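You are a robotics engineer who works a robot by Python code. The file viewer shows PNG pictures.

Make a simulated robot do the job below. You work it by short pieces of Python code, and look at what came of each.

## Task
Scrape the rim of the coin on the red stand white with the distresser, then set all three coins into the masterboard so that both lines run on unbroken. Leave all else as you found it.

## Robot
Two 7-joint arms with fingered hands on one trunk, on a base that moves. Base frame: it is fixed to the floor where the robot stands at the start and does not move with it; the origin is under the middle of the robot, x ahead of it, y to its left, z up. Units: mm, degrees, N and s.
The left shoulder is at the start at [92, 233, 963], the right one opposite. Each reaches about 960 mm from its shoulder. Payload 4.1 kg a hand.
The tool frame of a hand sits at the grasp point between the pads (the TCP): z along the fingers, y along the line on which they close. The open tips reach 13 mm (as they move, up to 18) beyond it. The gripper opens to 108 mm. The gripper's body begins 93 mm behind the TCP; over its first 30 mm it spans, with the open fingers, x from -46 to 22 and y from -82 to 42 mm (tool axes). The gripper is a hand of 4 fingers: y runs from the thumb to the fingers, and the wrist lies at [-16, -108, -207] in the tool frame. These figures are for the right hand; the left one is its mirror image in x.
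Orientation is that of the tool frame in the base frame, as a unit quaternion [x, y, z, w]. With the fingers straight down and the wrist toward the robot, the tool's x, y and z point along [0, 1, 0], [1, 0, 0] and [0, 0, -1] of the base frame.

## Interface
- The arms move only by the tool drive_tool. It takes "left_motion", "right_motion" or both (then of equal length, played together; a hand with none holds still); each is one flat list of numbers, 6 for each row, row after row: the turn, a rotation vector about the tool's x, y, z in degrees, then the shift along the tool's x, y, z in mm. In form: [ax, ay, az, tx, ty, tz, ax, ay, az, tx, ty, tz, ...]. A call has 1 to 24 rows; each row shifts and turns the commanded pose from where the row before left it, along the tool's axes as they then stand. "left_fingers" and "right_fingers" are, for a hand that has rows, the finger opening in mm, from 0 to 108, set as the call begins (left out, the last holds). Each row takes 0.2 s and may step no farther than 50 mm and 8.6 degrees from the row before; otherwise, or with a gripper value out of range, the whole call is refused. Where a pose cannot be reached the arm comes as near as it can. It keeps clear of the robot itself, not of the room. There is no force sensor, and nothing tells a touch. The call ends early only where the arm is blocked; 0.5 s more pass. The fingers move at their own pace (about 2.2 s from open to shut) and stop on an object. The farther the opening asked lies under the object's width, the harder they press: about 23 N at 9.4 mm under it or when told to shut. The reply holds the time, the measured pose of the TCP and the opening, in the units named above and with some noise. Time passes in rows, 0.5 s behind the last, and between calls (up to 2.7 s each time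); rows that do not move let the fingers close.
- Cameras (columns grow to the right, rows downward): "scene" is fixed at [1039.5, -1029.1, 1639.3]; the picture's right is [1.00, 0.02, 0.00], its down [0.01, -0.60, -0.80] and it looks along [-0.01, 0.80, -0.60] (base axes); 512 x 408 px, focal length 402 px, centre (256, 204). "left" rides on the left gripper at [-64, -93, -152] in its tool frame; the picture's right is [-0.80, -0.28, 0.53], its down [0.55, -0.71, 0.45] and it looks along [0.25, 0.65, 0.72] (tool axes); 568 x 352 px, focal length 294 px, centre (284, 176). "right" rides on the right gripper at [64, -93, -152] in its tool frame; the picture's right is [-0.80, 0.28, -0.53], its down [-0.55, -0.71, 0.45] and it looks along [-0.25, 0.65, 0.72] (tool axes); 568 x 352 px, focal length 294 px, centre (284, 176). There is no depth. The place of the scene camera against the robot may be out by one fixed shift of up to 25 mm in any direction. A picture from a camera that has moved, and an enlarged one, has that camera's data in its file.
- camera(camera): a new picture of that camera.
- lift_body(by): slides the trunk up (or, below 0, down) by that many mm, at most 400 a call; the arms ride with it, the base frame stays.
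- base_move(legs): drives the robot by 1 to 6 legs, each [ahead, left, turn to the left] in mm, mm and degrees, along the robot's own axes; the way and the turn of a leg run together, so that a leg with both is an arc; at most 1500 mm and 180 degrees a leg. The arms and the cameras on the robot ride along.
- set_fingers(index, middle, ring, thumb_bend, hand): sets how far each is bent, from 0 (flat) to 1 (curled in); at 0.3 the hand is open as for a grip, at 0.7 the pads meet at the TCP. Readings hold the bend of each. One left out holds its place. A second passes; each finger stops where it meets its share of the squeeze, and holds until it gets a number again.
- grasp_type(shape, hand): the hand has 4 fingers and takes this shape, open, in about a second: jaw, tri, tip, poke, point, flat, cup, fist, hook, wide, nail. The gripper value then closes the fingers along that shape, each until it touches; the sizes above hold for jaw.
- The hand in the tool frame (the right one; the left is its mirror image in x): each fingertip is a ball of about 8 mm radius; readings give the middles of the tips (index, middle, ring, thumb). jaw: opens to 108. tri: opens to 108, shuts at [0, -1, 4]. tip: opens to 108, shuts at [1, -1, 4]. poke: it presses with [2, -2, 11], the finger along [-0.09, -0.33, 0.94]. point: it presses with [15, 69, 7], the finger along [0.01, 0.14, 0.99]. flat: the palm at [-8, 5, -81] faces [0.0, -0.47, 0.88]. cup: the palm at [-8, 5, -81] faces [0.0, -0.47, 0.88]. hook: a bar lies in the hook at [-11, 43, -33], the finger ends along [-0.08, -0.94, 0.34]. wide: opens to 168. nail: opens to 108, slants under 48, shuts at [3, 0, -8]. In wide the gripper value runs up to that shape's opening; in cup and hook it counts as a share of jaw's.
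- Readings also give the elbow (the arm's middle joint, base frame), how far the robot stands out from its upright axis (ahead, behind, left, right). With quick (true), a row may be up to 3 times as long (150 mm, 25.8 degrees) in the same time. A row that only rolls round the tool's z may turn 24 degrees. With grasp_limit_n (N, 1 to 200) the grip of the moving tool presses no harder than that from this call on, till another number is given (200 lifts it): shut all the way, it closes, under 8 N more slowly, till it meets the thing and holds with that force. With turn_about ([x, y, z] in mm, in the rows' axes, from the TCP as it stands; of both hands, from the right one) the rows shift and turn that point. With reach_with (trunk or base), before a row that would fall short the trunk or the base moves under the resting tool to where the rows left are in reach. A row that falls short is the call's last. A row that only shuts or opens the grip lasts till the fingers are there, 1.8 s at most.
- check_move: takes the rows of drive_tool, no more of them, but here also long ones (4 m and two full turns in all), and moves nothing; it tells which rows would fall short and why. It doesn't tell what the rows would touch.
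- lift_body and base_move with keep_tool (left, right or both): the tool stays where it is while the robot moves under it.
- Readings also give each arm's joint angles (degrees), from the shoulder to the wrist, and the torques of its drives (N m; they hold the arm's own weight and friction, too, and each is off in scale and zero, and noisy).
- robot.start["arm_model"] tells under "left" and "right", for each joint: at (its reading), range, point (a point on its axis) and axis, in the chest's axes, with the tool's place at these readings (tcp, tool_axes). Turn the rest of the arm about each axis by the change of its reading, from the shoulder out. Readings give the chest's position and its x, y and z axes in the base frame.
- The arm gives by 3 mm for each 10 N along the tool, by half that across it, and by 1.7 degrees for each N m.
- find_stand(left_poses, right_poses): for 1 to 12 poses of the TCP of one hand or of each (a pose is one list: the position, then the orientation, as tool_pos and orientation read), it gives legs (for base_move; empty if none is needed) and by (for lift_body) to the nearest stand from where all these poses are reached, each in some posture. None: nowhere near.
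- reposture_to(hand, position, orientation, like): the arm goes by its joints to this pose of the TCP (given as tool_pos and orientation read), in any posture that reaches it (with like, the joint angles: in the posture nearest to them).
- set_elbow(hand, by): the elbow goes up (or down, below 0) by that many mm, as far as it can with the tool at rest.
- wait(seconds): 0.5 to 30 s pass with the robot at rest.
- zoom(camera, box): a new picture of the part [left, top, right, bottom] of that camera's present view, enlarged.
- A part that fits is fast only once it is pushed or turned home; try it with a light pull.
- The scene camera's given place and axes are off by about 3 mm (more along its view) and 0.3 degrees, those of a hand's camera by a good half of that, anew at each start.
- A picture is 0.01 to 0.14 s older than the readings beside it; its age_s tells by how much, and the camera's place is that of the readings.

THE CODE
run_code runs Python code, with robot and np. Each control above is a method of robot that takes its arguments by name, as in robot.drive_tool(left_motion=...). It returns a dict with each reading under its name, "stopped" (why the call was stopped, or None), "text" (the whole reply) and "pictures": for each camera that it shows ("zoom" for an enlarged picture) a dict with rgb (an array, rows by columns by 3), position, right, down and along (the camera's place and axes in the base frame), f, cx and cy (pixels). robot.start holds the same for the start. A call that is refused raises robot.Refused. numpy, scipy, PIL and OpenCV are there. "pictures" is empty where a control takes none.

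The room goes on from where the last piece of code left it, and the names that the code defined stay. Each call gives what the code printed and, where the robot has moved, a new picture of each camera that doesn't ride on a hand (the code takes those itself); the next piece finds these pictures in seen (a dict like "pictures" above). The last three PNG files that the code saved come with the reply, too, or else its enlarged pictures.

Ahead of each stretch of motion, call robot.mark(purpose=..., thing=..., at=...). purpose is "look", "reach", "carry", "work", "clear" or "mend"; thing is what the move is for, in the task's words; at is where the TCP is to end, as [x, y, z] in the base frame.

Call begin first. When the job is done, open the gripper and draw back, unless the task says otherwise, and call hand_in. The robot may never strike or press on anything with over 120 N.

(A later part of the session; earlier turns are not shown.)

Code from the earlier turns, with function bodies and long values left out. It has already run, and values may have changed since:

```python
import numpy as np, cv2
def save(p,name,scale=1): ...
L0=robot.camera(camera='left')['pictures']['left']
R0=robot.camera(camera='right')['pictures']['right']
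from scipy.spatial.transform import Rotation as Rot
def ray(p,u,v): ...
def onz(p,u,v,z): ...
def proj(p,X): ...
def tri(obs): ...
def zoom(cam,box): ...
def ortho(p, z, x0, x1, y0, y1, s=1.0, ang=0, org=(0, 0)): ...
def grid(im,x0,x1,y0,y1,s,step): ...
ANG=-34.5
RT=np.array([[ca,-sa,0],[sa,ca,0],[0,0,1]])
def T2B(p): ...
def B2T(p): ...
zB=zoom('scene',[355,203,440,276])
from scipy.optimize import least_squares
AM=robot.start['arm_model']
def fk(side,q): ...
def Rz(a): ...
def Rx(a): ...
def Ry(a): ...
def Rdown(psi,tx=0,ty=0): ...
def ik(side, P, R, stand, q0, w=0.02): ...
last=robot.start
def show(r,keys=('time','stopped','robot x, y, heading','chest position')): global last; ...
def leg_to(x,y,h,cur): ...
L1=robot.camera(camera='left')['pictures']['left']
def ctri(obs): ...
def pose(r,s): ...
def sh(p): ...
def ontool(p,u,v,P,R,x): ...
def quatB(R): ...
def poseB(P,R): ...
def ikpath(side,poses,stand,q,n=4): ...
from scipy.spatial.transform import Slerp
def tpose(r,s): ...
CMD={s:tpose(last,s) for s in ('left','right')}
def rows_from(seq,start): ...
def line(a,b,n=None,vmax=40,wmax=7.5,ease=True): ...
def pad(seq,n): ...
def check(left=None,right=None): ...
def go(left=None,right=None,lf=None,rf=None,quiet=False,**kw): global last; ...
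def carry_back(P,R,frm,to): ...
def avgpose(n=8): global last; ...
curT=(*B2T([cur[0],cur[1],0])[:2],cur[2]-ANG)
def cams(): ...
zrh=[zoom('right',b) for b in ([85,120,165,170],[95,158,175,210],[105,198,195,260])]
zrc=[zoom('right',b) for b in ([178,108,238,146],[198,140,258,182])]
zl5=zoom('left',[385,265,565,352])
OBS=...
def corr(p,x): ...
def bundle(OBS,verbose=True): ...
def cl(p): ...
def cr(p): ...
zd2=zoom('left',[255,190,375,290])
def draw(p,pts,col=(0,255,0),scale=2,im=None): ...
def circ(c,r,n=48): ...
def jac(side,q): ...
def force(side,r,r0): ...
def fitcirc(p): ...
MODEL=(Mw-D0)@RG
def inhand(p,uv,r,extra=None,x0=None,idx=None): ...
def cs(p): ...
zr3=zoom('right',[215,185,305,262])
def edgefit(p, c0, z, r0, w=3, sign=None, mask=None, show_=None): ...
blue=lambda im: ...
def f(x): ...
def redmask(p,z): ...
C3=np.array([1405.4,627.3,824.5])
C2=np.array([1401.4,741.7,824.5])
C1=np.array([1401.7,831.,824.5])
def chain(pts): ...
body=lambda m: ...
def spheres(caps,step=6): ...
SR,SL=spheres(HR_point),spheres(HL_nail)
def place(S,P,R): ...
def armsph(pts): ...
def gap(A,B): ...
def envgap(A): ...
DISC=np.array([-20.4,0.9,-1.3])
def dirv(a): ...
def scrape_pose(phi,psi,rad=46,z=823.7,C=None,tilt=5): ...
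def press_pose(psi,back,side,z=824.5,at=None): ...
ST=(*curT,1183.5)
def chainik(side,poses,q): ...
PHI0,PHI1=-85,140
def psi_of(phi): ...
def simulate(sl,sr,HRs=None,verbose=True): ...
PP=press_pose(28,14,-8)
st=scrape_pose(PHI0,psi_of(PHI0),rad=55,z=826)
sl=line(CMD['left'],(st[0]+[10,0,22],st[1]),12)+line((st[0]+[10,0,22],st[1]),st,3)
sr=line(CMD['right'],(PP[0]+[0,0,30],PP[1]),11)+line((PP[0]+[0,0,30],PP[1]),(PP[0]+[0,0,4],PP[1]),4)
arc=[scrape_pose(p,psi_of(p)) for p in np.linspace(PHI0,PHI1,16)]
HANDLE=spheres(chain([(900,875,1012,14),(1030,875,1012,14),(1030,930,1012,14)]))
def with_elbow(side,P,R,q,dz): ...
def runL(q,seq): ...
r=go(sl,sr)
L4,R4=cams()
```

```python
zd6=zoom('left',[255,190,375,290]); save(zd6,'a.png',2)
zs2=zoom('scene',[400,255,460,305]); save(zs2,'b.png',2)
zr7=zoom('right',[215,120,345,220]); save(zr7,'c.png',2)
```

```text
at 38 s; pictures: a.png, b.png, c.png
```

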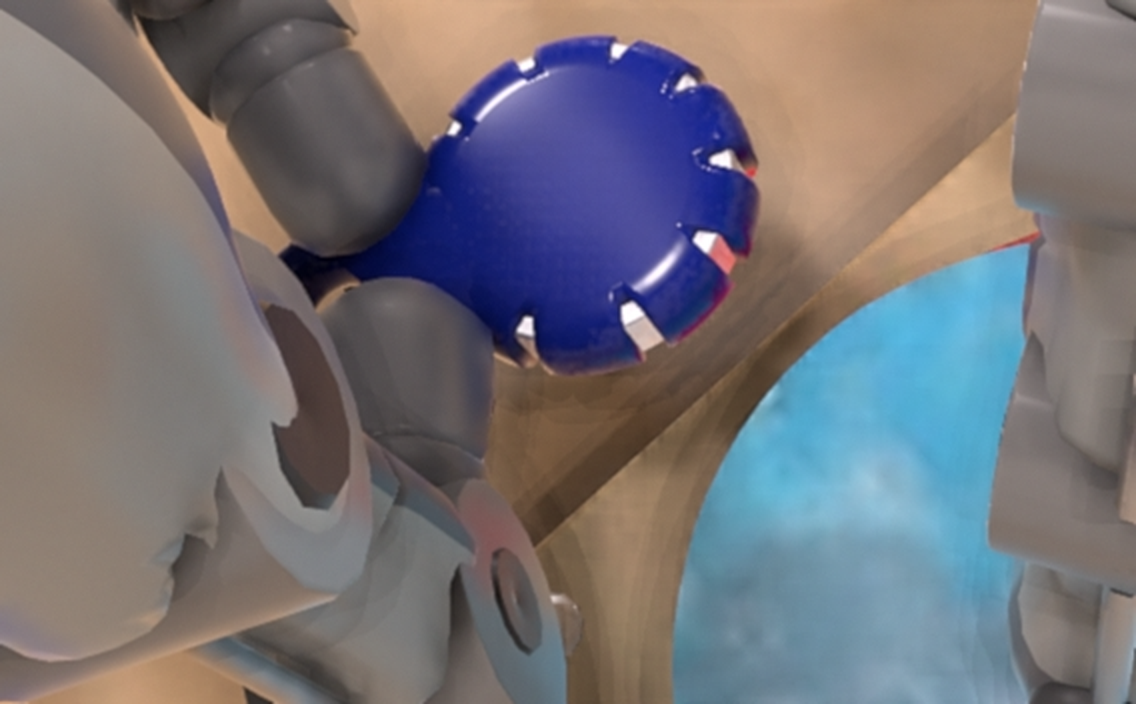

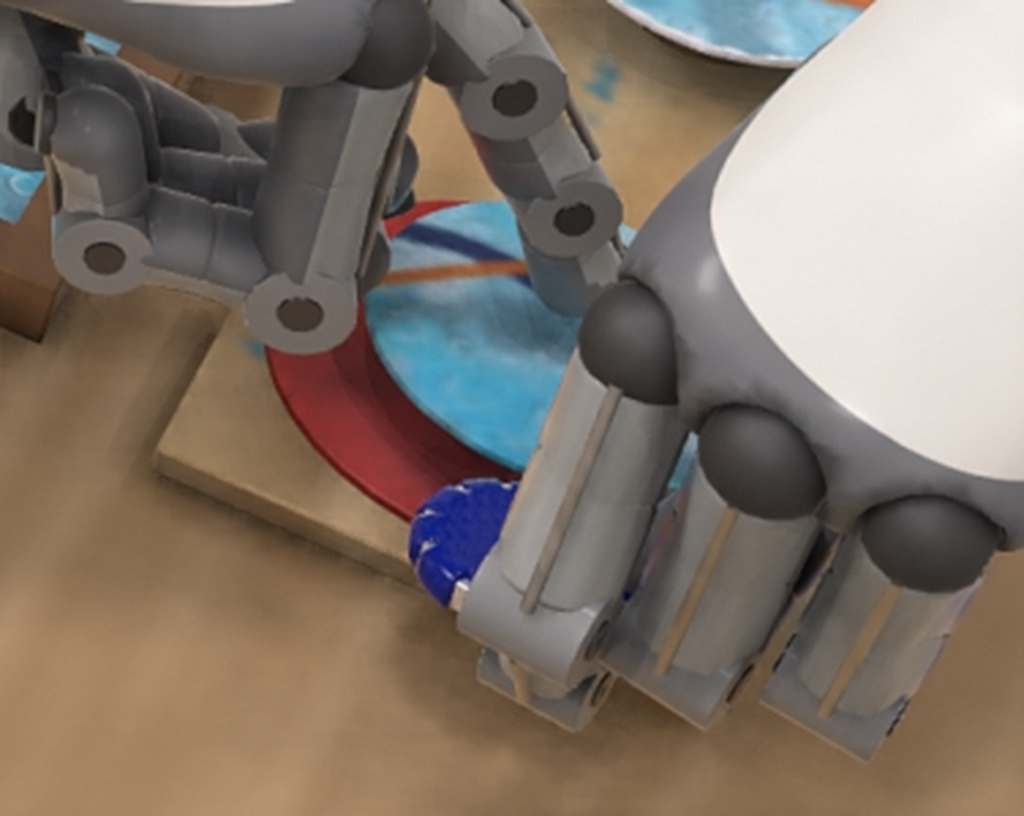

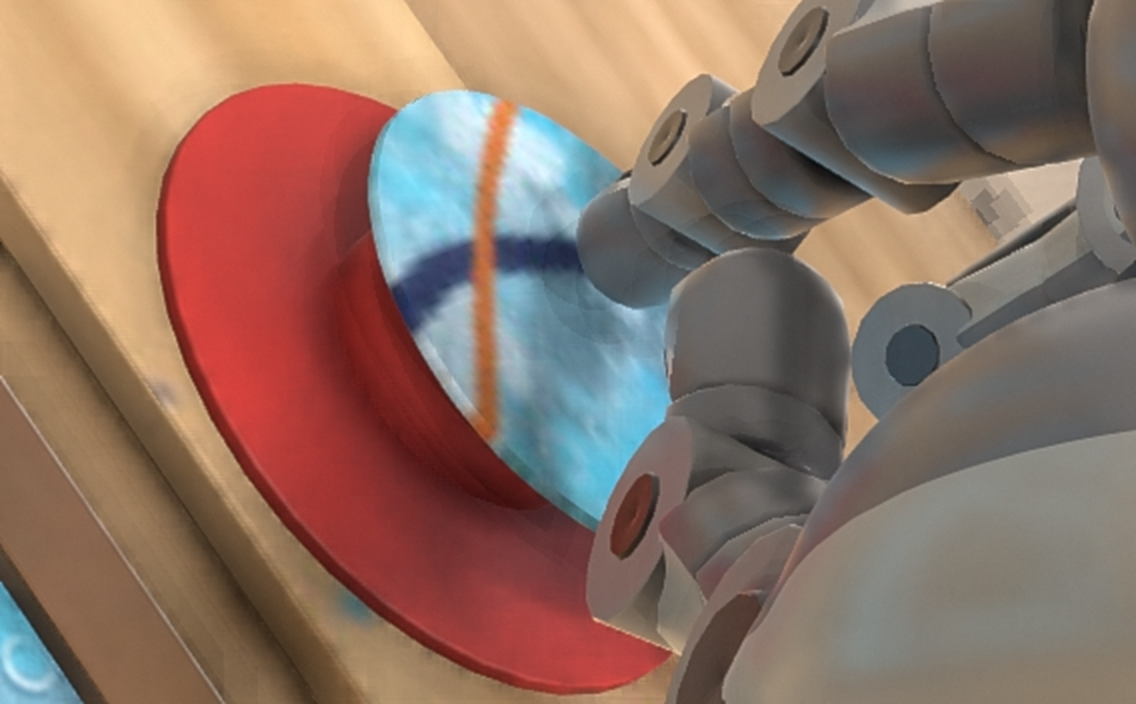

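```python
uvL=np.array([(454,129),(527,65),(619,50),(685,82),(722,160),(707,241),(631,311),(526,326)]); uvS=np.array([(459,488),(428,511),(418,548),(458,592)])
print(inhand(zd6,uvL,last))
P,R=tpose(last,'left')
for idx in ([6,5,4,3],[7,6,5,4],[5,4,3,2]):
    def f(x):
        Rd=Rot.from_rotvec(np.radians(x[3:6])).as_matrix(); X=(P+(R@(x[:3]+MODEL@Rd.T).T).T); X=(RT@X.T).T
        return np.r_[(proj(cl(zd6),X)*2-uvL).ravel()/2,(proj(cs(zs2),X[idx])*2+x[6:8]-uvS).ravel()/3,(x[6:8]-[14,-9])/4]
    s=least_squares(f,np.array([-20,0,-4,0,0,0.,0,0])); print(idx,s.x,np.abs(s.fun).max(),P+R@s.x[:3])
zl7=zoom('left',[310,200,520,352])
for z in (823.5,824.5,825.5):
    print(z,edgefit(cl(zl7),C3,z,32,3,blue,lambda th:(th<160)|(th>235)),edgefit(cr(zr7),C3,z,32,3,blue,lambda th:(th>60)&(th<200)))
P,R=tpose(last,'right'); print('tip',P+R@np.array(last['right_fingertips'][0]))
```

```text
(array([-20.3,   1.2,   2.5,  -0.4,   7.6,   2.4]), np.float64(2.1710099403425507))
[6, 5, 4, 3] [-18.8   3.8   6.4  -0.9  17.4  -1.2 -10.3  -8.2] 23.60764596349448 [1410.5  570.6  819. ]
[7, 6, 5, 4] [-18.    5.1   7.4  -7.2  31.3  -2.7 -40.9 -26.3] 27.462592515460035 [1410.8  569.1  818. ]
[5, 4, 3, 2] [-19.5   2.7   4.9  -0.6  10.8   0.7  10.6  -4.2] 13.244752283267777 [1410.2  571.8  820.6]
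823.5 (array([1404.3,  629.5,   31.6]), np.float64(0.059082407222543765), np.int64(71)) (array([1404.7,  625.2,   33. ]), np.float64(0.08054726939371193), np.int64(46))
824.5 (array([1404.3,  629.8,   31.4]), np.float64(0.059677716699422234), np.int64(71)) (array([1402.8,  625.1,   32.7]), np.float64(0.09696778021328711), np.int64(46))
825.5 (array([1404.3,  630.1,   31.2]), np.float64(0.05964118249624306), np.int64(71)) (array([1401.1,  624.9,   32.4]), np.float64(0.07680789230481011), np.int64(46))
tip [1402.3  629.8  836.1]
at 38 s; pictures: 093_zoom.png
```

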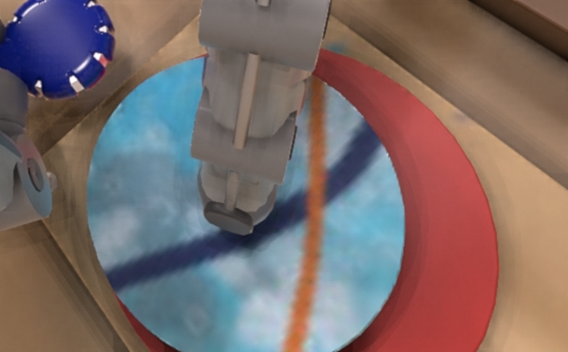

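```python
DISC=np.array([-20.3,1.2,2.0])
Rm=Rdown(-90)@Ry(-3)
def disc_pose(c,R): return np.array(c,float)-R@DISC,R
tgt=disc_pose([1435.5,686,812.8],Rm)
robot.mark(purpose='mend',thing='distresser',at=list(T2B(tgt[0])))
def spline(poses,n,ease=True):
    from scipy.interpolate import PchipInterpolator, CubicSpline
    Ps=np.array([p[0] for p in poses],float); Rs=Rot.from_matrix(np.array([p[1] for p in poses]))
    d=np.linalg.norm(np.diff(Ps,axis=0),axis=1); a=np.degrees((Rs[:-1].inv()*Rs[1:]).magnitude())
    s=np.r_[0,np.cumsum(np.maximum(np.hypot(d,a*4),1e-3))]; s/=s[-1]
    ts=np.arange(1,n+1)/n
    if ease: ts=0.5*ts+0.5*(3*ts**2-2*ts**3)
    ts=np.clip(ts,0,1)
    return list(zip(PchipInterpolator(s,Ps)(ts),Slerp(s,Rs)(ts).as_matrix()))
way=[CMD['left'],disc_pose([1445,585,832],Rdown(-100)@Ry(-5)),disc_pose([1465,630,834],Rdown(-95)@Ry(-4)),disc_pose([1443,683,828],Rm),tgt]
sl=spline(way,11)
o=simulate(sl,[CMD['right']],verbose=False); print(o.min(0).round())
print([round(np.linalg.norm((P+R@DISC)[:2]-C3[:2])-47) for P,R in sl])
r=go(left=sl); print(r['left_fingertips'])
zd7=zoom('left',[255,190,375,290]); save(zd7,'a.png',2)
L5,R5=cams(); save(L5,'b.png',2); save(R5,'c.png',2)
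```

```text
[  30.   43.   82.  206.   87.    0.    0.  623. 1076.  992.  -97.  -98.]
[9, 10, 11, 11, 11, 13, 13, 17, 20, 20, 19]
!! time: 39.2
left_tool_pos: [1531.0, -349.2, 831.0]
left_orientation: [0.92, -0.389, -0.04, -0.017]
left_gripper_width: 6.9
left_shape: nail
left_bend: [0.73, 1.0, 1.0, 0.29]
left_fingertips: [[-2.8, 10.6, -7.8], [8.8, -2.9, -63.2], [26.9, -4.7, -71.7], [-2.2, -11.2, -8.8]]
left_joint angles: [76.5, 1.2, -41.2, 26.1, 87.7, -96.0, -92.4]
left_joint torques: [16.54, 6.66, 4.35, 5.07, 0.09, -0.16, 0.11]
left_elbow: [1325.1, -143.3, 1103.9]
left hand out of reach, approached as far as the arm can: row 3 (row 3: the arm is stretched; short by 7.0 mm and 1.0 degrees)
right_tool_pos: [1445.9, -281.3, 821.8]
right_orientation: [0.744, 0.653, 0.03, 0.137]
right_gripper_width: 0.0
right_shape: point
right_bend: [0.28, 0.99, 1.0, 0.99]
right_fingertips: [[15.1, 66.9, -0.6], [-10.6, -7.9, -60.9], [-27.0, -11.1, -67.9], [11.3, 34.0, -29.1]]
right_joint angles: [54.9, 24.4, -83.7, 111.0, 4.7, -99.2, 92.9]
right_joint torques: [17.27, 3.42, 11.04, 3.07, -1.75, -0.2, 0.0]
right_elbow: [1225.9, -581.3, 988.6]
left joints allow a turn about the tool's z of: [0.0, 0.0]
trunk travel left (down, up): [-690.0, 250.0]
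robot x, y, heading: [863.8, -214.2, -7.3]
stands out: [832.0, 289.0, 316.0, 378.0]
chest position: [870.7, -216.1, 1184.9]
chest axes: [[0.9915, -0.1297, -0.0049], [0.1297, 0.9915, 0.0003], [0.0048, -0.001, 1.0]]
{'time': 39.2, 'stopped': None}
left T [1459.5  579.4  831. ] psi -101.3 z [ -8.5   1.7 -99.6] w 6.9 q [ 76.   1. -41.  26.  88. -96. -92.] elbow [1173.  632. 1104.]
right T [1350.9  587.1  821.8] psi 28.0 z [ 27.8  -0.9 -96.1] w 0.0 q [ 55.  24. -84. 111.   5. -99.  93.] elbow [1340.  215.  989.]
left err [   3.6 -107.8   17.3] [  0.2   2.  -11.3]
[[-2.8, 10.6, -7.8], [8.8, -2.9, -63.2], [26.9, -4.7, -71.7], [-2.2, -11.2, -8.8]]
at 39 s; pictures: scene, a.png, b.png, c.png
```

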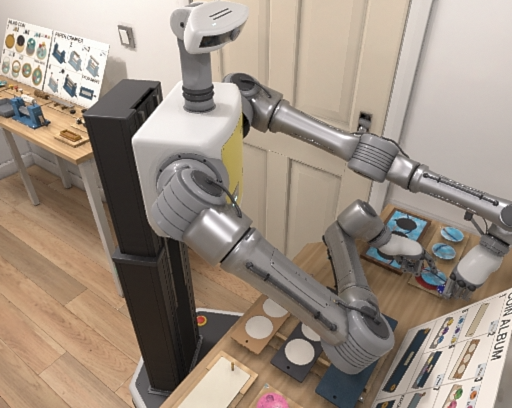

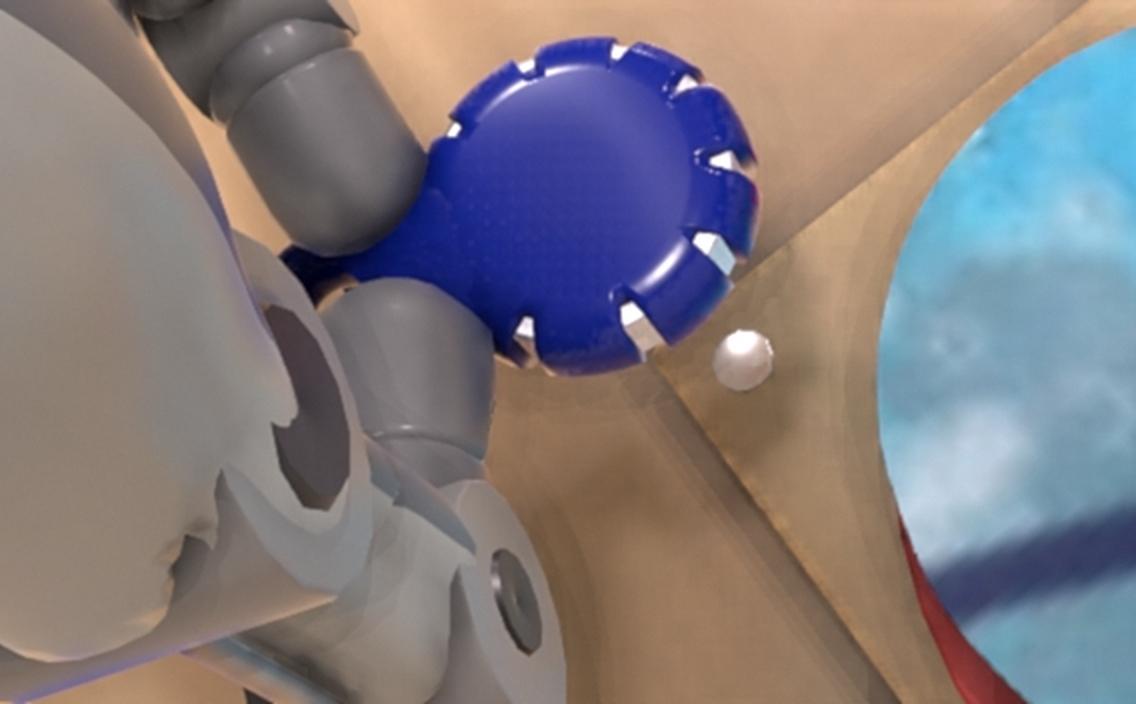

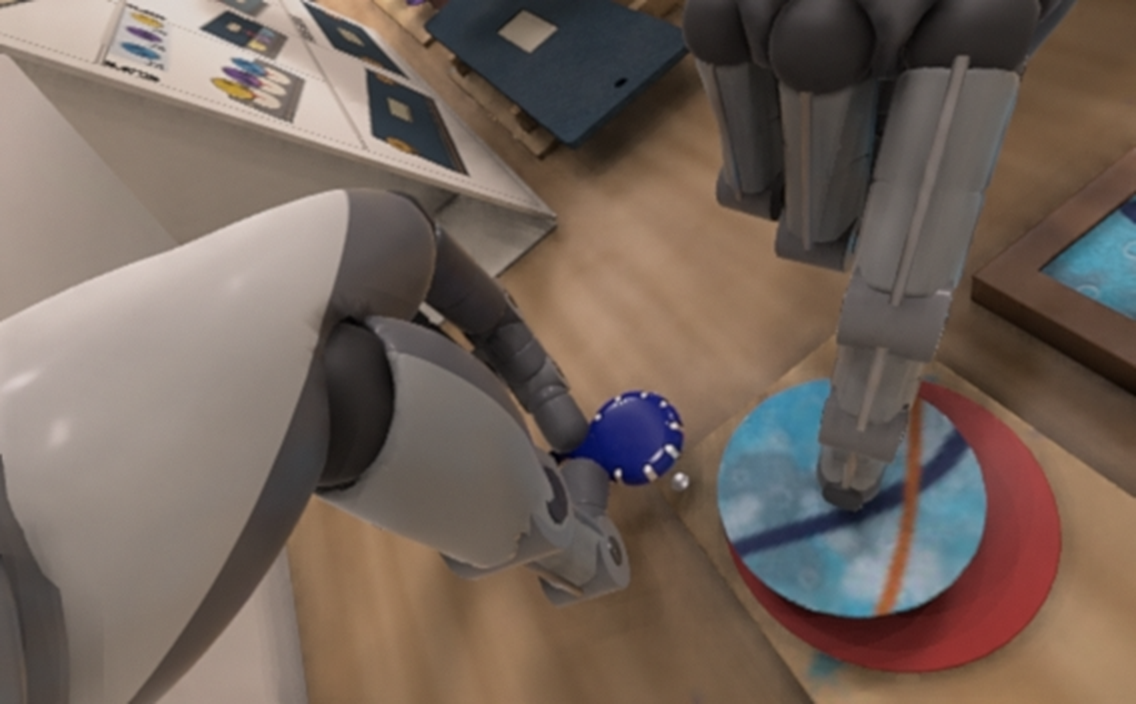

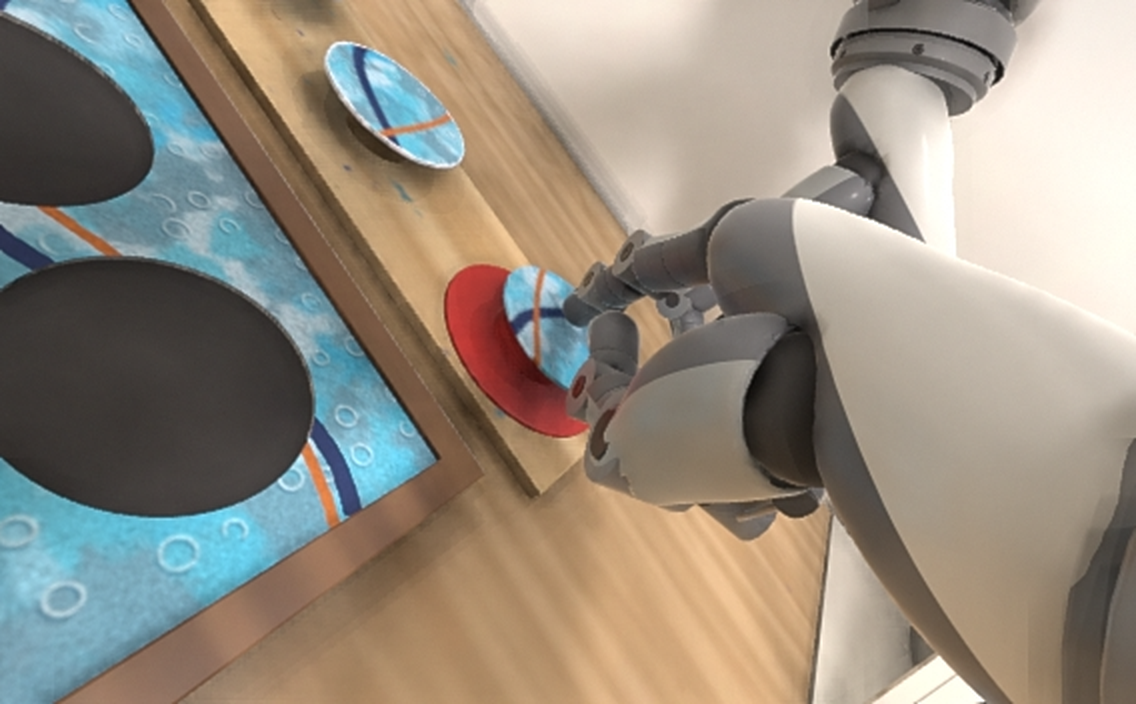

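```python
print('leg',B2T(onz(L0,886/2,312/2,0)),B2T(onz(L0,905/2,309/2,0)),B2T(onz(R0,358/2,324/2,0)),B2T(onz(R0,374/2,321/2,0)),B2T(onz(L1,936/2,637/2,0)),B2T(onz(L1,957/2,635/2,0)))
CMD['left']=tpose(last,'left')
ST0=ST
for du,dv in ((45,-10),(55,-25)):
    ST=(ST0[0]+du,ST0[1]+dv,ST0[2],ST0[3]); print(ST)
    way=[CMD['left'],disc_pose([1461,630,834],Rdown(-92)@Ry(-3)),disc_pose([1443,681,828],Rdown(-88)@Ry(-2)),disc_pose([1435.5,684,810],Rdown(-88))]
    print(runL(np.array(last['left_joint angles']),spline(way,6)+arc[::-3]))
    q=np.array(last['right_joint angles'])
    for P,R in [CMD['right']]+[(C3+[0,0,2],Rdown(a)) for a in (20,0,40,80,120,150,165)]:
        q,e,p=ik('right',P,R,ST,q); print(q.round(),round(e),p[3].round(),np.round(envgap(armsph(p))))
ST=ST0
```

```text
leg [1096.4  507.9    0. ] [1099.7  473.4    0. ] [1089.2  483.6    0. ] [1125.4  481.2    0. ] [1089.7  510.3    0. ] [1090.6  474.6    0. ]
(np.float64(878.4258835424132), np.float64(302.7647464813576), 27.2, 1183.5)
[[  65   11  -40   53   87  -97  -78    0 1174  700 1050   38  153]
 [  66   12  -40   50   87  -96  -79    0 1175  705 1056   38  151]
 [  65   14  -39   51   87  -94  -78    0 1168  719 1055   45  138]
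 [  64   17  -38   53   87  -94  -78    0 1154  739 1051   60  115]
 [  61   20  -37   57   87  -94  -77    0 1139  755 1040   63   92]
 [  58   21  -37   60   86  -92  -77    0 1126  761 1025   61   77]
 [  26   11  -15  108   35  -92   -8    0  991  685  858  114  140]
 [  35   13  -14   94   49  -92  -25    0 1034  713  895   75  122]
 [  44   12  -15   78   58  -93  -42    0 1087  716  939   74  110]
 [  52    9  -19   66   64  -97  -57    0 1130  700  975   91  130]
 [  56    6  -22   61   68 -102  -69    0 1150  681  991   66  152]
 [  55    6  -26   65   72 -111  -78    0 1149  675  986   66  157]]
[  54.   20.  -85.  112.    4. -104.   94.] 0 [1369.  227.  978.] [190.  55.]
[ 56.  19. -71. 100.  21. -95.  91.] 0 [1372.  244.  991.] [187.  58.]
[  55.   12.  -68.   94.   20. -108.  104.] 0 [1348.  279.  978.] [211.  74.]
[ 56.  25. -72. 104.  25. -81.  76.] 0 [1390.  211. 1005.] [169.  48.]
[ 61.  33. -74. 103.  46. -53.  36.] 0 [1419.  176. 1050.] [140.  44.]
[ 61.  29. -63.  91.  84. -59. -29.] 0 [1414.  203. 1049.] [82. 14.]
[ 65.  21. -58.  74.  99. -78. -66.] 0 [1402.  261. 1059.] [49. 12.]
[ 68.  16. -58.  64. 102. -88. -82.] 0 [1391.  296. 1070.] [42. 25.]
(np.float64(888.4258835424132), np.float64(287.7647464813576), 27.2, 1183.5)
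[[  64   13  -40   56   88  -98  -78    0 1174  700 1044   38  154]
 [  64   14  -39   54   87  -96  -78    0 1174  705 1049   38  151]
 [  64   16  -38   54   87  -95  -77    0 1168  717 1050   45  138]
 [  62   19  -37   55   87  -95  -78    0 1155  736 1047   60  117]
 [  60   22  -36   59   87  -94  -77    0 1139  751 1037   63   95]
 [  57   23  -36   62   86  -93  -78    0 1126  756 1023   61   80]
 [  25   13  -14  109   37  -92   -9    0  992  680  859  114  142]
 [  34   15  -13   95   50  -92  -26    0 1035  708  895   75  126]
 [  44   14  -15   80   59  -94  -43    0 1088  711  937   74  117]
 [  51   11  -18   68   65  -98  -58    0 1131  695  972   91  136]
 [  54    8  -22   64   69 -104  -69    0 1151  677  985   66  158]
 [  54    8  -26   68   73 -112  -78    0 1149  672  980   66  162]]
[  55.   18.  -85.  110.    4. -105.   95.] 0 [1372.  229.  976.] [187.  51.]
[ 56.  16. -71.  98.  21. -96.  92.] 0 [1375.  244.  990.] [184.  55.]
[  56.    9.  -68.   92.   19. -108.  105.] 0 [1349.  280.  978.] [210.  72.]
[ 57.  22. -72. 102.  24. -82.  76.] 0 [1395.  212. 1003.] [164.  43.]
[ 61.  31. -74. 102.  45. -54.  36.] 0 [1425.  177. 1046.] [134.  37.]
[ 62.  27. -63.  90.  83. -59. -28.] 0 [1420.  202. 1047.] [82. 12.]
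[ 66.  19. -58.  72.  98. -78. -66.] 0 [1406.  259. 1058.] [49. 10.]
[ 69.  14. -58.  63. 102. -87. -82.] 0 [1394.  295. 1070.] [42. 24.]
at 39 s; pictures: none, as the robot has not moved
```

```python
print(CMD['left'][0]+CMD['left'][1]@DISC)
Rm=Rdown(-87)@Ry(-2)
tgt=disc_pose([1435.5,684,812.8],Rm)
way=[CMD['left'],disc_pose([1452,603,836],Rdown(-86)@Ry(-2)),disc_pose([1459,635,837],Rdown(-80)@Ry(-1)),disc_pose([1441,678,830],Rm),tgt]
sl=spline(way,11)
print(runL(np.array(last['left_joint angles']),sl+[(tgt[0]-[0,0,9],tgt[1])]))
print([round(np.linalg.norm((P+R@DISC)[:2]-C3[:2])-47) for P,R in sl],[round((P+R@DISC)[2]) for P,R in sl])
check(sl+[(tgt[0]-[0,0,9],tgt[1])])
```

```text
[1439.3  582.2  830.8]
[[  78    0  -43   21   90  -94  -94    2 1177  626 1115   49  224]
 [  81   -1  -43   15   91  -92  -95    0 1181  615 1127   50  236]
 [  84   -3  -42    6   91  -90  -98    0 1186  599 1143   57  253]
 [  85   -3  -42    2   93  -88  -98    1 1188  594 1151   63  259]
 [  85   -2  -64    2  116  -86  -96    3 1186  598 1143   66  253]
 [  85   -1  -94    2  146  -84  -96    2 1183  609 1131   71  242]
 [  85    2  -94    4  146  -84  -97    0 1181  623 1132   74  233]
 [  84    7  -91   13  143  -82  -97    0 1175  657 1140   75  211]
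 [  82   10  -78   18  128  -84  -95    0 1168  680 1136   69  192]
 [  80   11  -69   20  119  -85  -95    0 1164  687 1128   63  182]
 [  77   10  -60   20  109  -86  -95    0 1160  690 1116   60  174]
 [  75    9  -45   21   94  -88  -94    1 1158  687 1103   61  170]]
[10, 9, 8, 6, 5, 6, 8, 10, 14, 16, 17] [832, 833, 835, 836, 836, 837, 837, 835, 831, 824, 813]
every row is in reach
left fingertips at the last pose, as now bent (base frame): [[1578.0, -266.0, 814.0], [1597.0, -261.0, 868.0], [1614.0, -269.0, 876.0], [1590.0, -248.0, 815.0]]
at 39 s; pictures: scene
```

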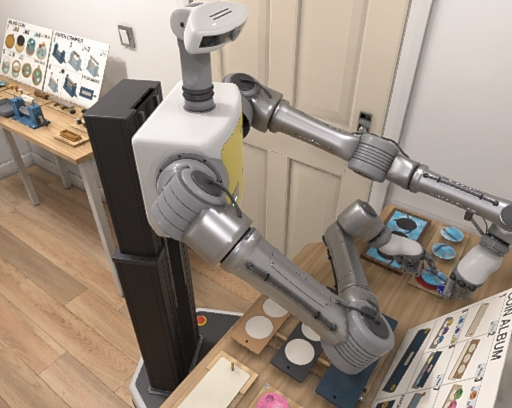

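```python
robot.mark(purpose='mend',thing='distresser',at=list(T2B(tgt[0])))
d=Rz(-curT[2])@np.array([27,0,0])
r=robot.base_move(legs=[[float(d[0]),float(d[1]),0]],keep_tool='both'); show(r)
cur=r['robot x, y, heading']; curT=(*B2T([cur[0],cur[1],0])[:2],cur[2]-ANG); ST=(*curT,1183.5); print(curT)
for s_ in ('left','right'): print(tpose(r,s_)[0]-CMD[s_][0]); CMD[s_]=tpose(r,s_)
way[0]=CMD['left']; sl=spline(way,11)
o=runL(np.array(last['left_joint angles']),sl+[(tgt[0]-[0,0,9],tgt[1])]); print(o[:,3],o[:,7])
if o[:,3].min()>30:
    r=go(left=sl); print(r['left_fingertips'])
zd7=zoom('left',[255,190,375,290]); save(zd7,'a.png',2)
L5,R5=cams(); save(L5,'b.png',2); save(R5,'c.png',2)
```

```text
{'time': 42.1, 'stopped': "stopped in leg 1: the robot was blocked (the scanner: something stands in the base's way); the commanded pose is now the measured one", 'robot x, y, heading': [869.5, -219.1, -7.3], 'chest position': [874.0, -219.4, 1185.4]}
left T [1456.8  580.   830.9] psi -101.3 z [ -8.1   1.6 -99.7] w 6.7 q [ 73.   5. -43.  37.  89. -96. -86.] elbow [1168.  663. 1087.]
right T [1351.1  587.1  822.2] psi 28.0 z [ 27.8  -0.9 -96.1] w 0.0 q [  55.   24.  -84.  111.    4. -100.   93.] elbow [1342.  215.  988.]
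(np.float64(840.6773275170735), np.float64(311.9241750790585), 27.2)
[-2.7  0.6 -0.1]
[-0.7  0.6  0.4]
[36 39 43 46 48 47 45 41 39 37 36 33] [0 0 0 0 0 0 0 0 0 0 0 0]
{'time': 45.6, 'stopped': None}
left T [1457.3  686.6  815.2] psi -87.0 z [ -3.7  -0.2 -99.9] w 6.7 q [ 68.  14. -39.  41.  87. -91. -84.] elbow [1135.  727. 1071.]
right T [1350.9  587.4  822.2] psi 28.0 z [ 27.8  -0.9 -96.1] w 0.0 q [  55.   24.  -84.  111.    4. -100.   93.] elbow [1342.  215.  988.]
left err [1.6 0.3 1.1] [-0.   0.1  0. ]
[[-2.8, 10.6, -7.8], [8.8, -2.9, -63.2], [26.9, -4.7, -71.7], [-2.2, -11.2, -8.8]]
at 46 s; pictures: scene, a.png, b.png, c.png
```

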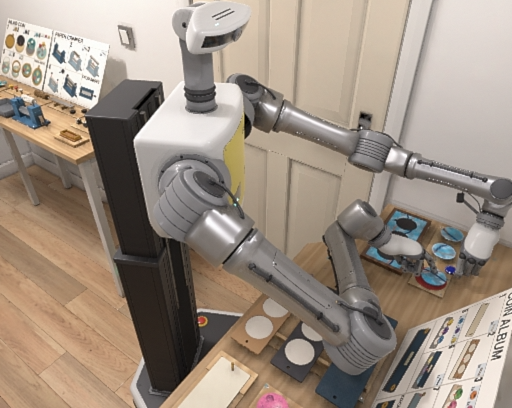

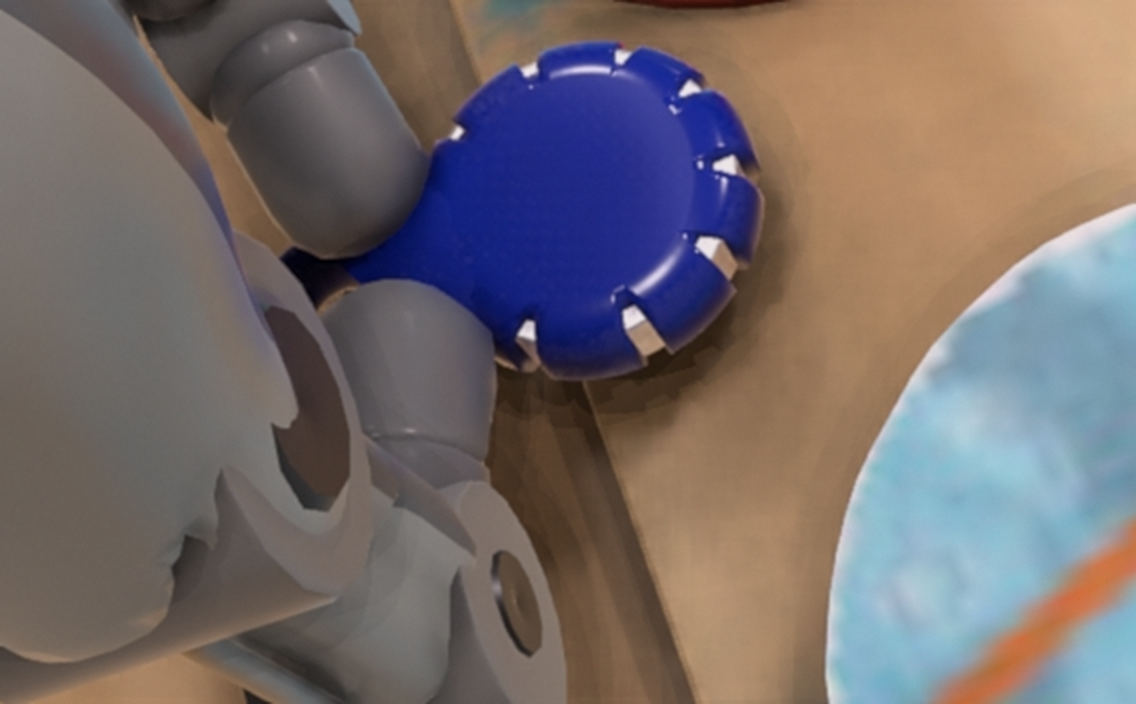

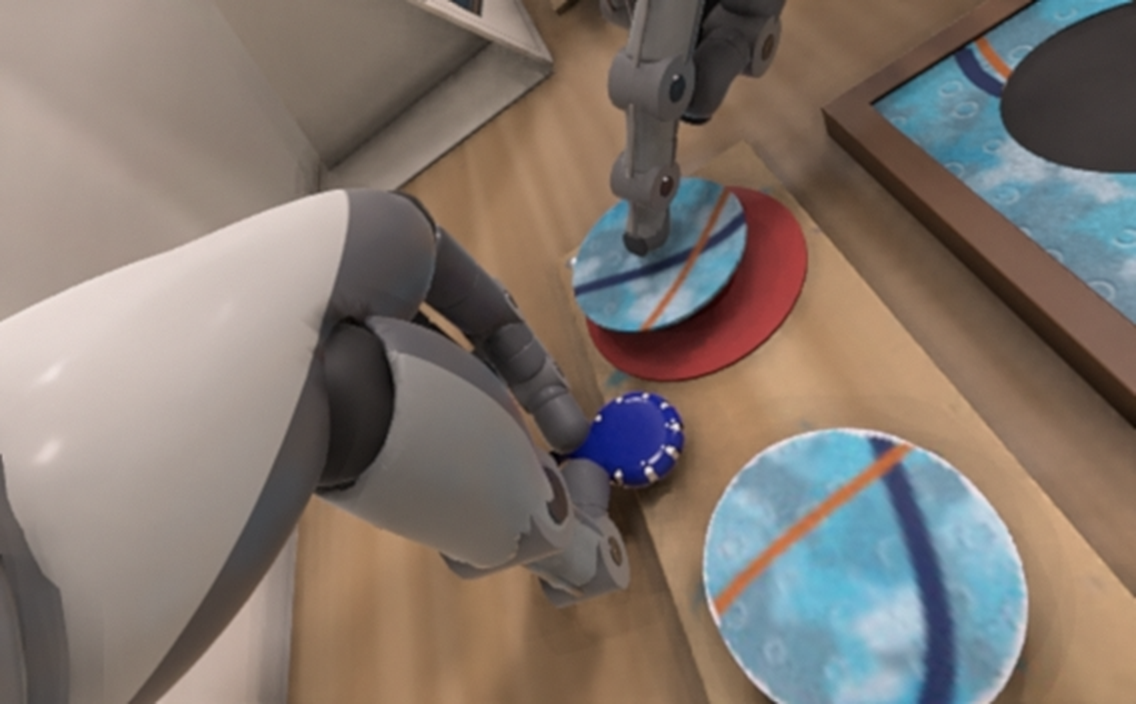

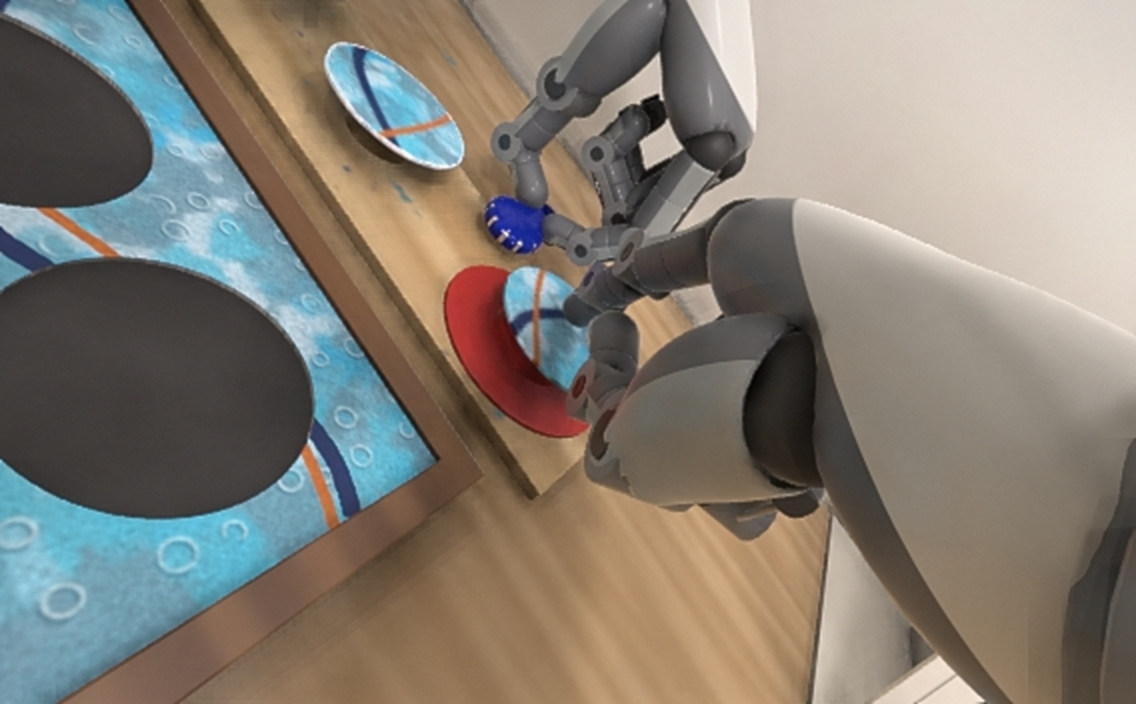

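```python
zr8=zoom('right',[225,80,305,135]); save(zr8,'a.png',2)
zl8=zoom('left',[270,60,430,200]); save(zl8,'b.png',2)
zl9=zoom('left',[330,200,530,352]); zr9=zoom('right',[150,10,250,95]); zr10=zoom('right',[215,120,345,220])
save(np.hstack([zl9['rgb'],zr9['rgb']]),'c.png',1.5)
```

```text
at 46 s; pictures: a.png, b.png, c.png
```

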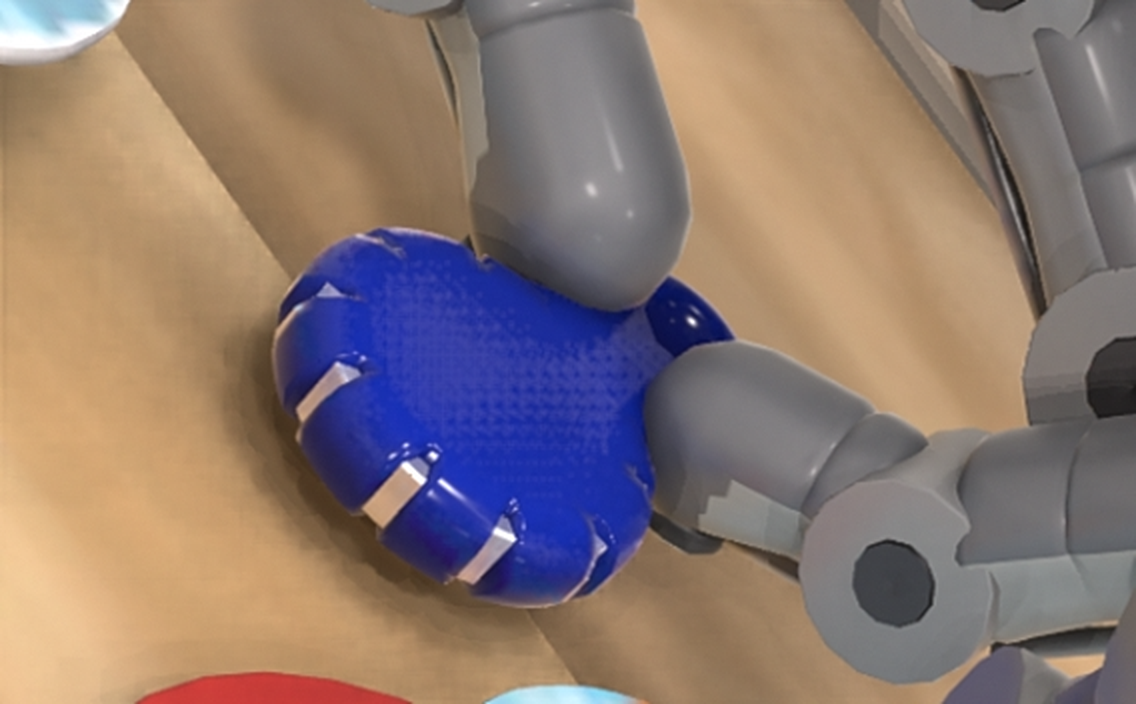

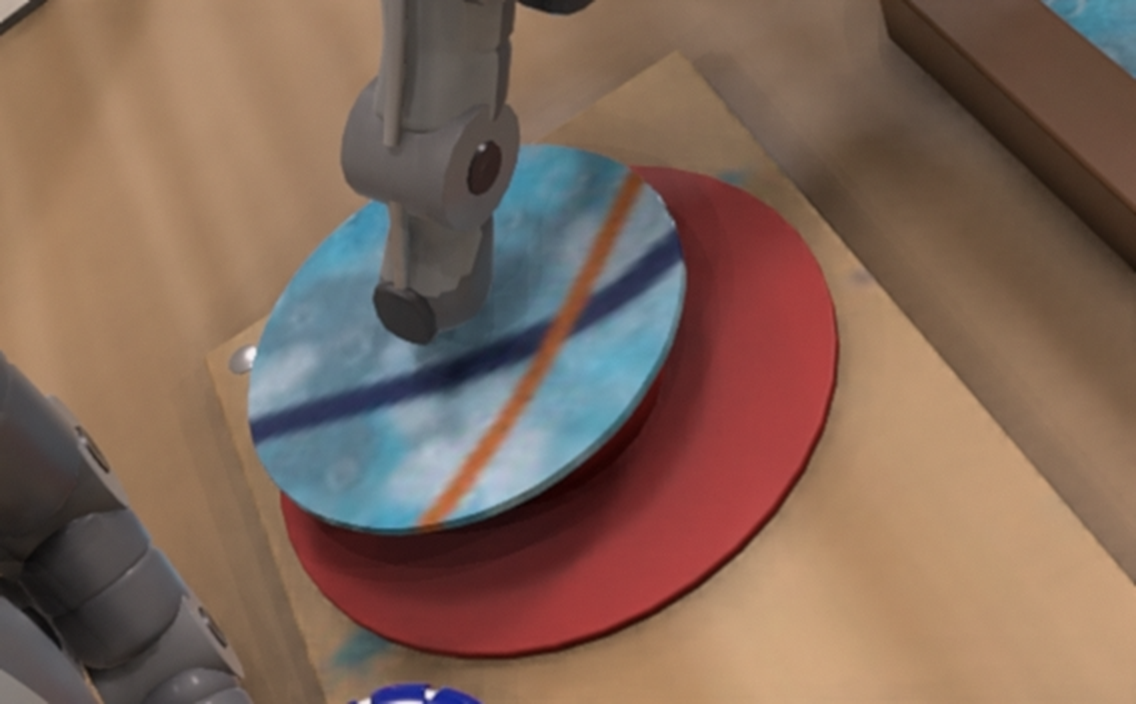

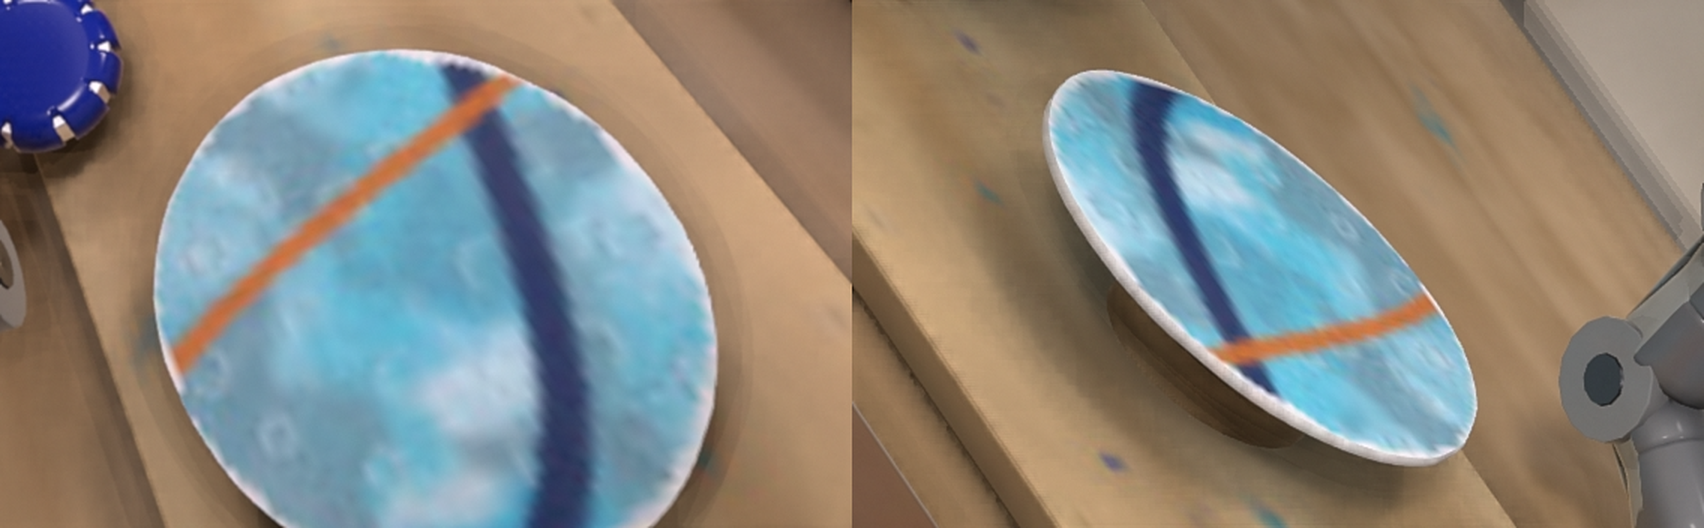

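```python
OBS['cross2']+=[(zl9,'L',5,637,137),(zr9,'R',5,517,469)]
OBS['cross3']+=[(zl8,'L',5,561,326),(zr7,'R',4,484,260),(zl7,'L',4,632,398)]
OBS['pc1']+=[(zl8,'L',5,677,50),(R5,'R',5,537,496)]
OBS['pc2']+=[(zl8,'L',5,206,355)]
OBS['fc1']+=[(L5,'L',5,822,109),(L4,'L',4,913,331),(R5,'R',5,484,477)]
OBS['fi1']+=[(L5,'L',5,871,104),(L4,'L',4,980,325),(R5,'R',5,440,458)]
OBS['b4']+=[(zd2,'L',3,760,294)]; OBS['b3']+=[(zd2,'L',3,693,372)]; OBS['b5']+=[(zd2,'L',3,768,211)]; OBS['b9']+=[(zd2,'L',3,513,201)]
OBS['poster']+=[(L5,'L',5,553,70)]
uvL=np.array([(457,132),(530,69),(622,56),(689,88),(727,165),(709,246),(632,315),(528,330)]); uvR=np.array([(634,472),(598,545),(506,529),(414,467),(344,371),(330,293),(378,240),(484,262)])
for i in (2,3,4,5): OBS['h%d'%i]=[(zd7,'L',5,*uvL[i]),(zr8,'R',5,*uvR[i])]
CC,SX,PT=bundle(OBS); print(SX)
```

```text
chi2 53.49883819541789 105
L [-1.58  0.91  1.7   0.07 -0.04  0.01]
R [-0.22 -2.76 -1.37 -0.05  0.07  0.05]
S [13.95  3.86  7.7  -0.22 -0.04  0.01]
cross3 [1393.8  639.9  824.4] [0.5 0.5 1. ]
screwA [1440.  592.  807.] [0.6 0.5 1.1]
pc1 [1357.   585.3  805.9] [0.5 0.5 1. ]
pc2 [1446.2  585.2  806.2] [0.5 0.5 1.1]
spot [1473.9  642.9  800.8] [0.8 0.6 1.3]
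fc1 [1332.4  602.2  813.4] [0.5 0.5 1. ]
fi1 [1321.5  613.7  813.5] [0.5 0.5 1. ]
fi2 [1221.5  614.3  812.9] [0.8 0.9 1.5]
fi3 [1322.   861.1  815. ] [1.4 1.3 1.8]
fi4 [1222.7  858.6  816.7] [3.  5.2 4.5]
cross2 [1381.8  726.5  824.3] [0.6 0.6 1.1]
screwB [1364.   871.1  806.6] [1.5 1.3 1.8]
b4 [1505.1  601.7  808.2] [0.6 0.5 1.2]
b3 [1508.2  610.   807.7] [0.6 0.5 1.2]
b5 [1507.9  594.8  807.6] [0.6 0.5 1.2]
b9 [1531.5  602.5  808.4] [0.7 0.5 1.2]
poster [1408.8  437.4  803.2] [0.8 1.1 1.6]
h2 [1429.8  675.3  818. ] [0.6 0.6 1.1]
h3 [1425.4  681.5  817.4] [0.6 0.6 1.1]
h4 [1425.1  689.7  817.4] [0.6 0.6 1.1]
h5 [1429.   695.9  818. ] [0.6 0.6 1.1]
{('L', 1): array([-0., -0., -0.,  0.,  0.,  0.]), ('L', 2): array([ 0.3,  0.2,  0.1, -0. ,  0. , -0. ]), ('L', 3): array([-0.1,  0.1,  0. , -0. , -0. ,  0. ]), ('L', 4): array([-0.3,  0. ,  0.2,  0. , -0. ,  0. ]), ('L', 5): array([-0. , -0.2, -0.2,  0. , -0. , -0. ]), ('R', 1): array([ 0.1,  0. , -0. , -0. ,  0. ,  0. ]), ('R', 2): array([-0. ,  0.4, -0.1, -0. , -0. , -0. ]), ('R', 4): array([-0.1, -0.3, -0. ,  0. , -0. ,  0. ]), ('R', 5): array([ 0. , -0.3,  0. ,  0. ,  0. ,  0. ])}
at 46 s; pictures: none, as the robot has not moved
```

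```python
ZC=824.3; ZP=806.0; ZT=800.0
def distpose(obs,r,x0=(-20,0,0,0,0,0)):
    P,R=tpose(r,'left')
    def f(x):
        Rd=Rot.from_rotvec(np.radians(x[3:6])).as_matrix(); X=(P+(R@(x[:3]+MODEL@Rd.T).T).T); X=(RT@X.T).T
        return np.concatenate([(proj(p,X[list(idx)])*2-np.array(uv)).ravel()/2 for p,idx,uv in obs])
    s=least_squares(f,np.array(x0,float),loss='soft_l1'); print('in hand',s.x,'res',np.abs(s.fun).max().round(1),'centre',P+R@s.x[:3]); return s.x
x=distpose([(cl(zd7),range(8),uvL),(cr(zr8),range(8),uvR)],last)
x=distpose([(cl(zd7),range(8),uvL)],last)
print('edge',B2T(onz(cl(zd7),590/2,400/2,ZP)),B2T(onz(cl(zd7),690/2,690/2,ZP)),B2T(onz(cr(zr8),120/2,35/2,ZP)),B2T(onz(cr(zr8),560/2,650/2,ZP)))
print('blade side',[B2T(onz(cr(zr8),u/2,v/2,z)) for u,v,z in [(418,482,816),(378,522,811),(378,522,812)]])
print('c3',edgefit(cl(zl7),C3,ZC,32,3,blue,lambda th:(th<160)|(th>235)),edgefit(cr(zr3),C3,ZC,32,3,blue,lambda th:(th<120)|(th>330)),edgefit(cl(zl5),C3,ZC,32,3,blue),edgefit(cl(zl8),C3,ZC,32,3,blue,lambda th:(th>170)&(th<340)))
print('c2',edgefit(cl(zl9),C2,ZC,32,3,lambda im:-im[...,2]),edgefit(cr(zr9),C2,ZC,32,3,lambda im:-im[...,2],lambda th:(th<120)|(th>330)))
print('c1',edgefit(cr(zrc[0]),C1,ZC,32,3,lambda im:-im[...,2],lambda th:(th<150)|(th>340)))
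for z_,c0 in zip(zrh,[(1272,815),(1272,737),(1272,659)]): print('h',edgefit(cr(z_),c0,811.5,32,4,lambda im:im[...,2]),edgefit(cs(zB),c0,811.5,32,4,lambda im:im[...,2]))
P,R=tpose(last,'left'); print([P+R@np.array(t) for t in last['left_fingertips']])
```

```text
in hand [-18.9  -0.3   0.4   1.3  10.3   2.2] res 9.7 centre [1438.4  685.8  815.5]
in hand [-18.3   1.4   3.4  -0.4   8.6   2.5] res 1.3 centre [1439.   684.2  812.5]
edge [1446.9  697.6  806. ] [1447.1  723.5  806. ] [1447.7  729.1  806. ] [1448.1  670.8  806. ]
blade side [array([1426.6,  680.7,  816. ]), array([1427.7,  681. ,  811. ]), array([1425.9,  680.4,  812. ])]
c3 (array([1405.7,  629.1,   31.5]), np.float64(0.07172672031351723), np.int64(71)) (array([1406.5,  628.4,   31.8]), np.float64(0.07881152660915092), np.int64(50)) (array([1406.9,  628.9,   31.8]), np.float64(0.030511694251856625), np.int64(59)) (array([1406.6,  629.7,   31.5]), np.float64(0.10820377732854425), np.int64(57))
c2 (array([1402.3,  743. ,   31.4]), np.float64(0.12200736132817447), np.int64(92)) (array([1401.6,  742.2,   31.5]), np.float64(0.09139959847574453), np.int64(50))
c1 (array([1403.2,  834.5,   31.6]), np.float64(0.06970767853940174), np.int64(56))
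h (array([1272.8,  817.7,   32.3]), np.float64(0.044032158536975174), np.int64(120)) (array([1272. ,  815.8,   32.2]), np.float64(0.14839829689312722), np.int64(120))
h (array([1272.5,  739.5,   32.3]), np.float64(0.046604290952529936), np.int64(120)) (array([1271.8,  737.8,   32.2]), np.float64(0.10974795215742006), np.int64(120))
h (array([1272.2,  661.3,   32.3]), np.float64(0.010497094216521674), np.int64(120)) (array([1271.6,  659.8,   32.2]), np.float64(0.09996680667319424), np.int64(120))
[array([1455.4,  675.9,  823.1]), array([1468.3,  690.1,  878. ]), array([1486.6,  692.9,  885.8]), array([1454.9,  697.7,  824.1])]
at 46 s; pictures: none, as the robot has not moved
```

```python
r0=last
P,R=CMD['left']
r=go(left=line((P,R),(P+[-1.8,0,-7.3],R),4),quiet=True); print(B2T(r['left_tool_pos']),force('left',r,r0),r['left_gripper_width'])
za=zoom('right',[225,80,305,135]); save(za,'a.png',2)
r=go(left=[CMD['left']],lf=21,quiet=True); print(B2T(r['left_tool_pos']),force('left',r,r0),r['left_gripper_width'],r['left_fingertips'])
zr11=zoom('right',[225,80,305,135]); save(zr11,'b.png',2)
zd8=zoom('left',[255,190,375,290]); save(zd8,'c.png',2)
```

```text
left err [ 1.  -0.5  0.4] [-0.   0.1  0. ]
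[1455.   685.7  807.2] [-0.1  0.6  1.1] 6.0
left err [ 1.1 -0.5  0.2] [-0.   0.1  0. ]
[1455.1  685.8  807. ] [ 0.3  0.3 -0.1] 21.3 [[-2.8, 18.0, -7.9], [9.5, -4.2, -52.7], [27.4, -8.4, -61.4], [0.2, -19.2, -9.3]]
at 48 s; pictures: scene, a.png, b.png, c.png
```

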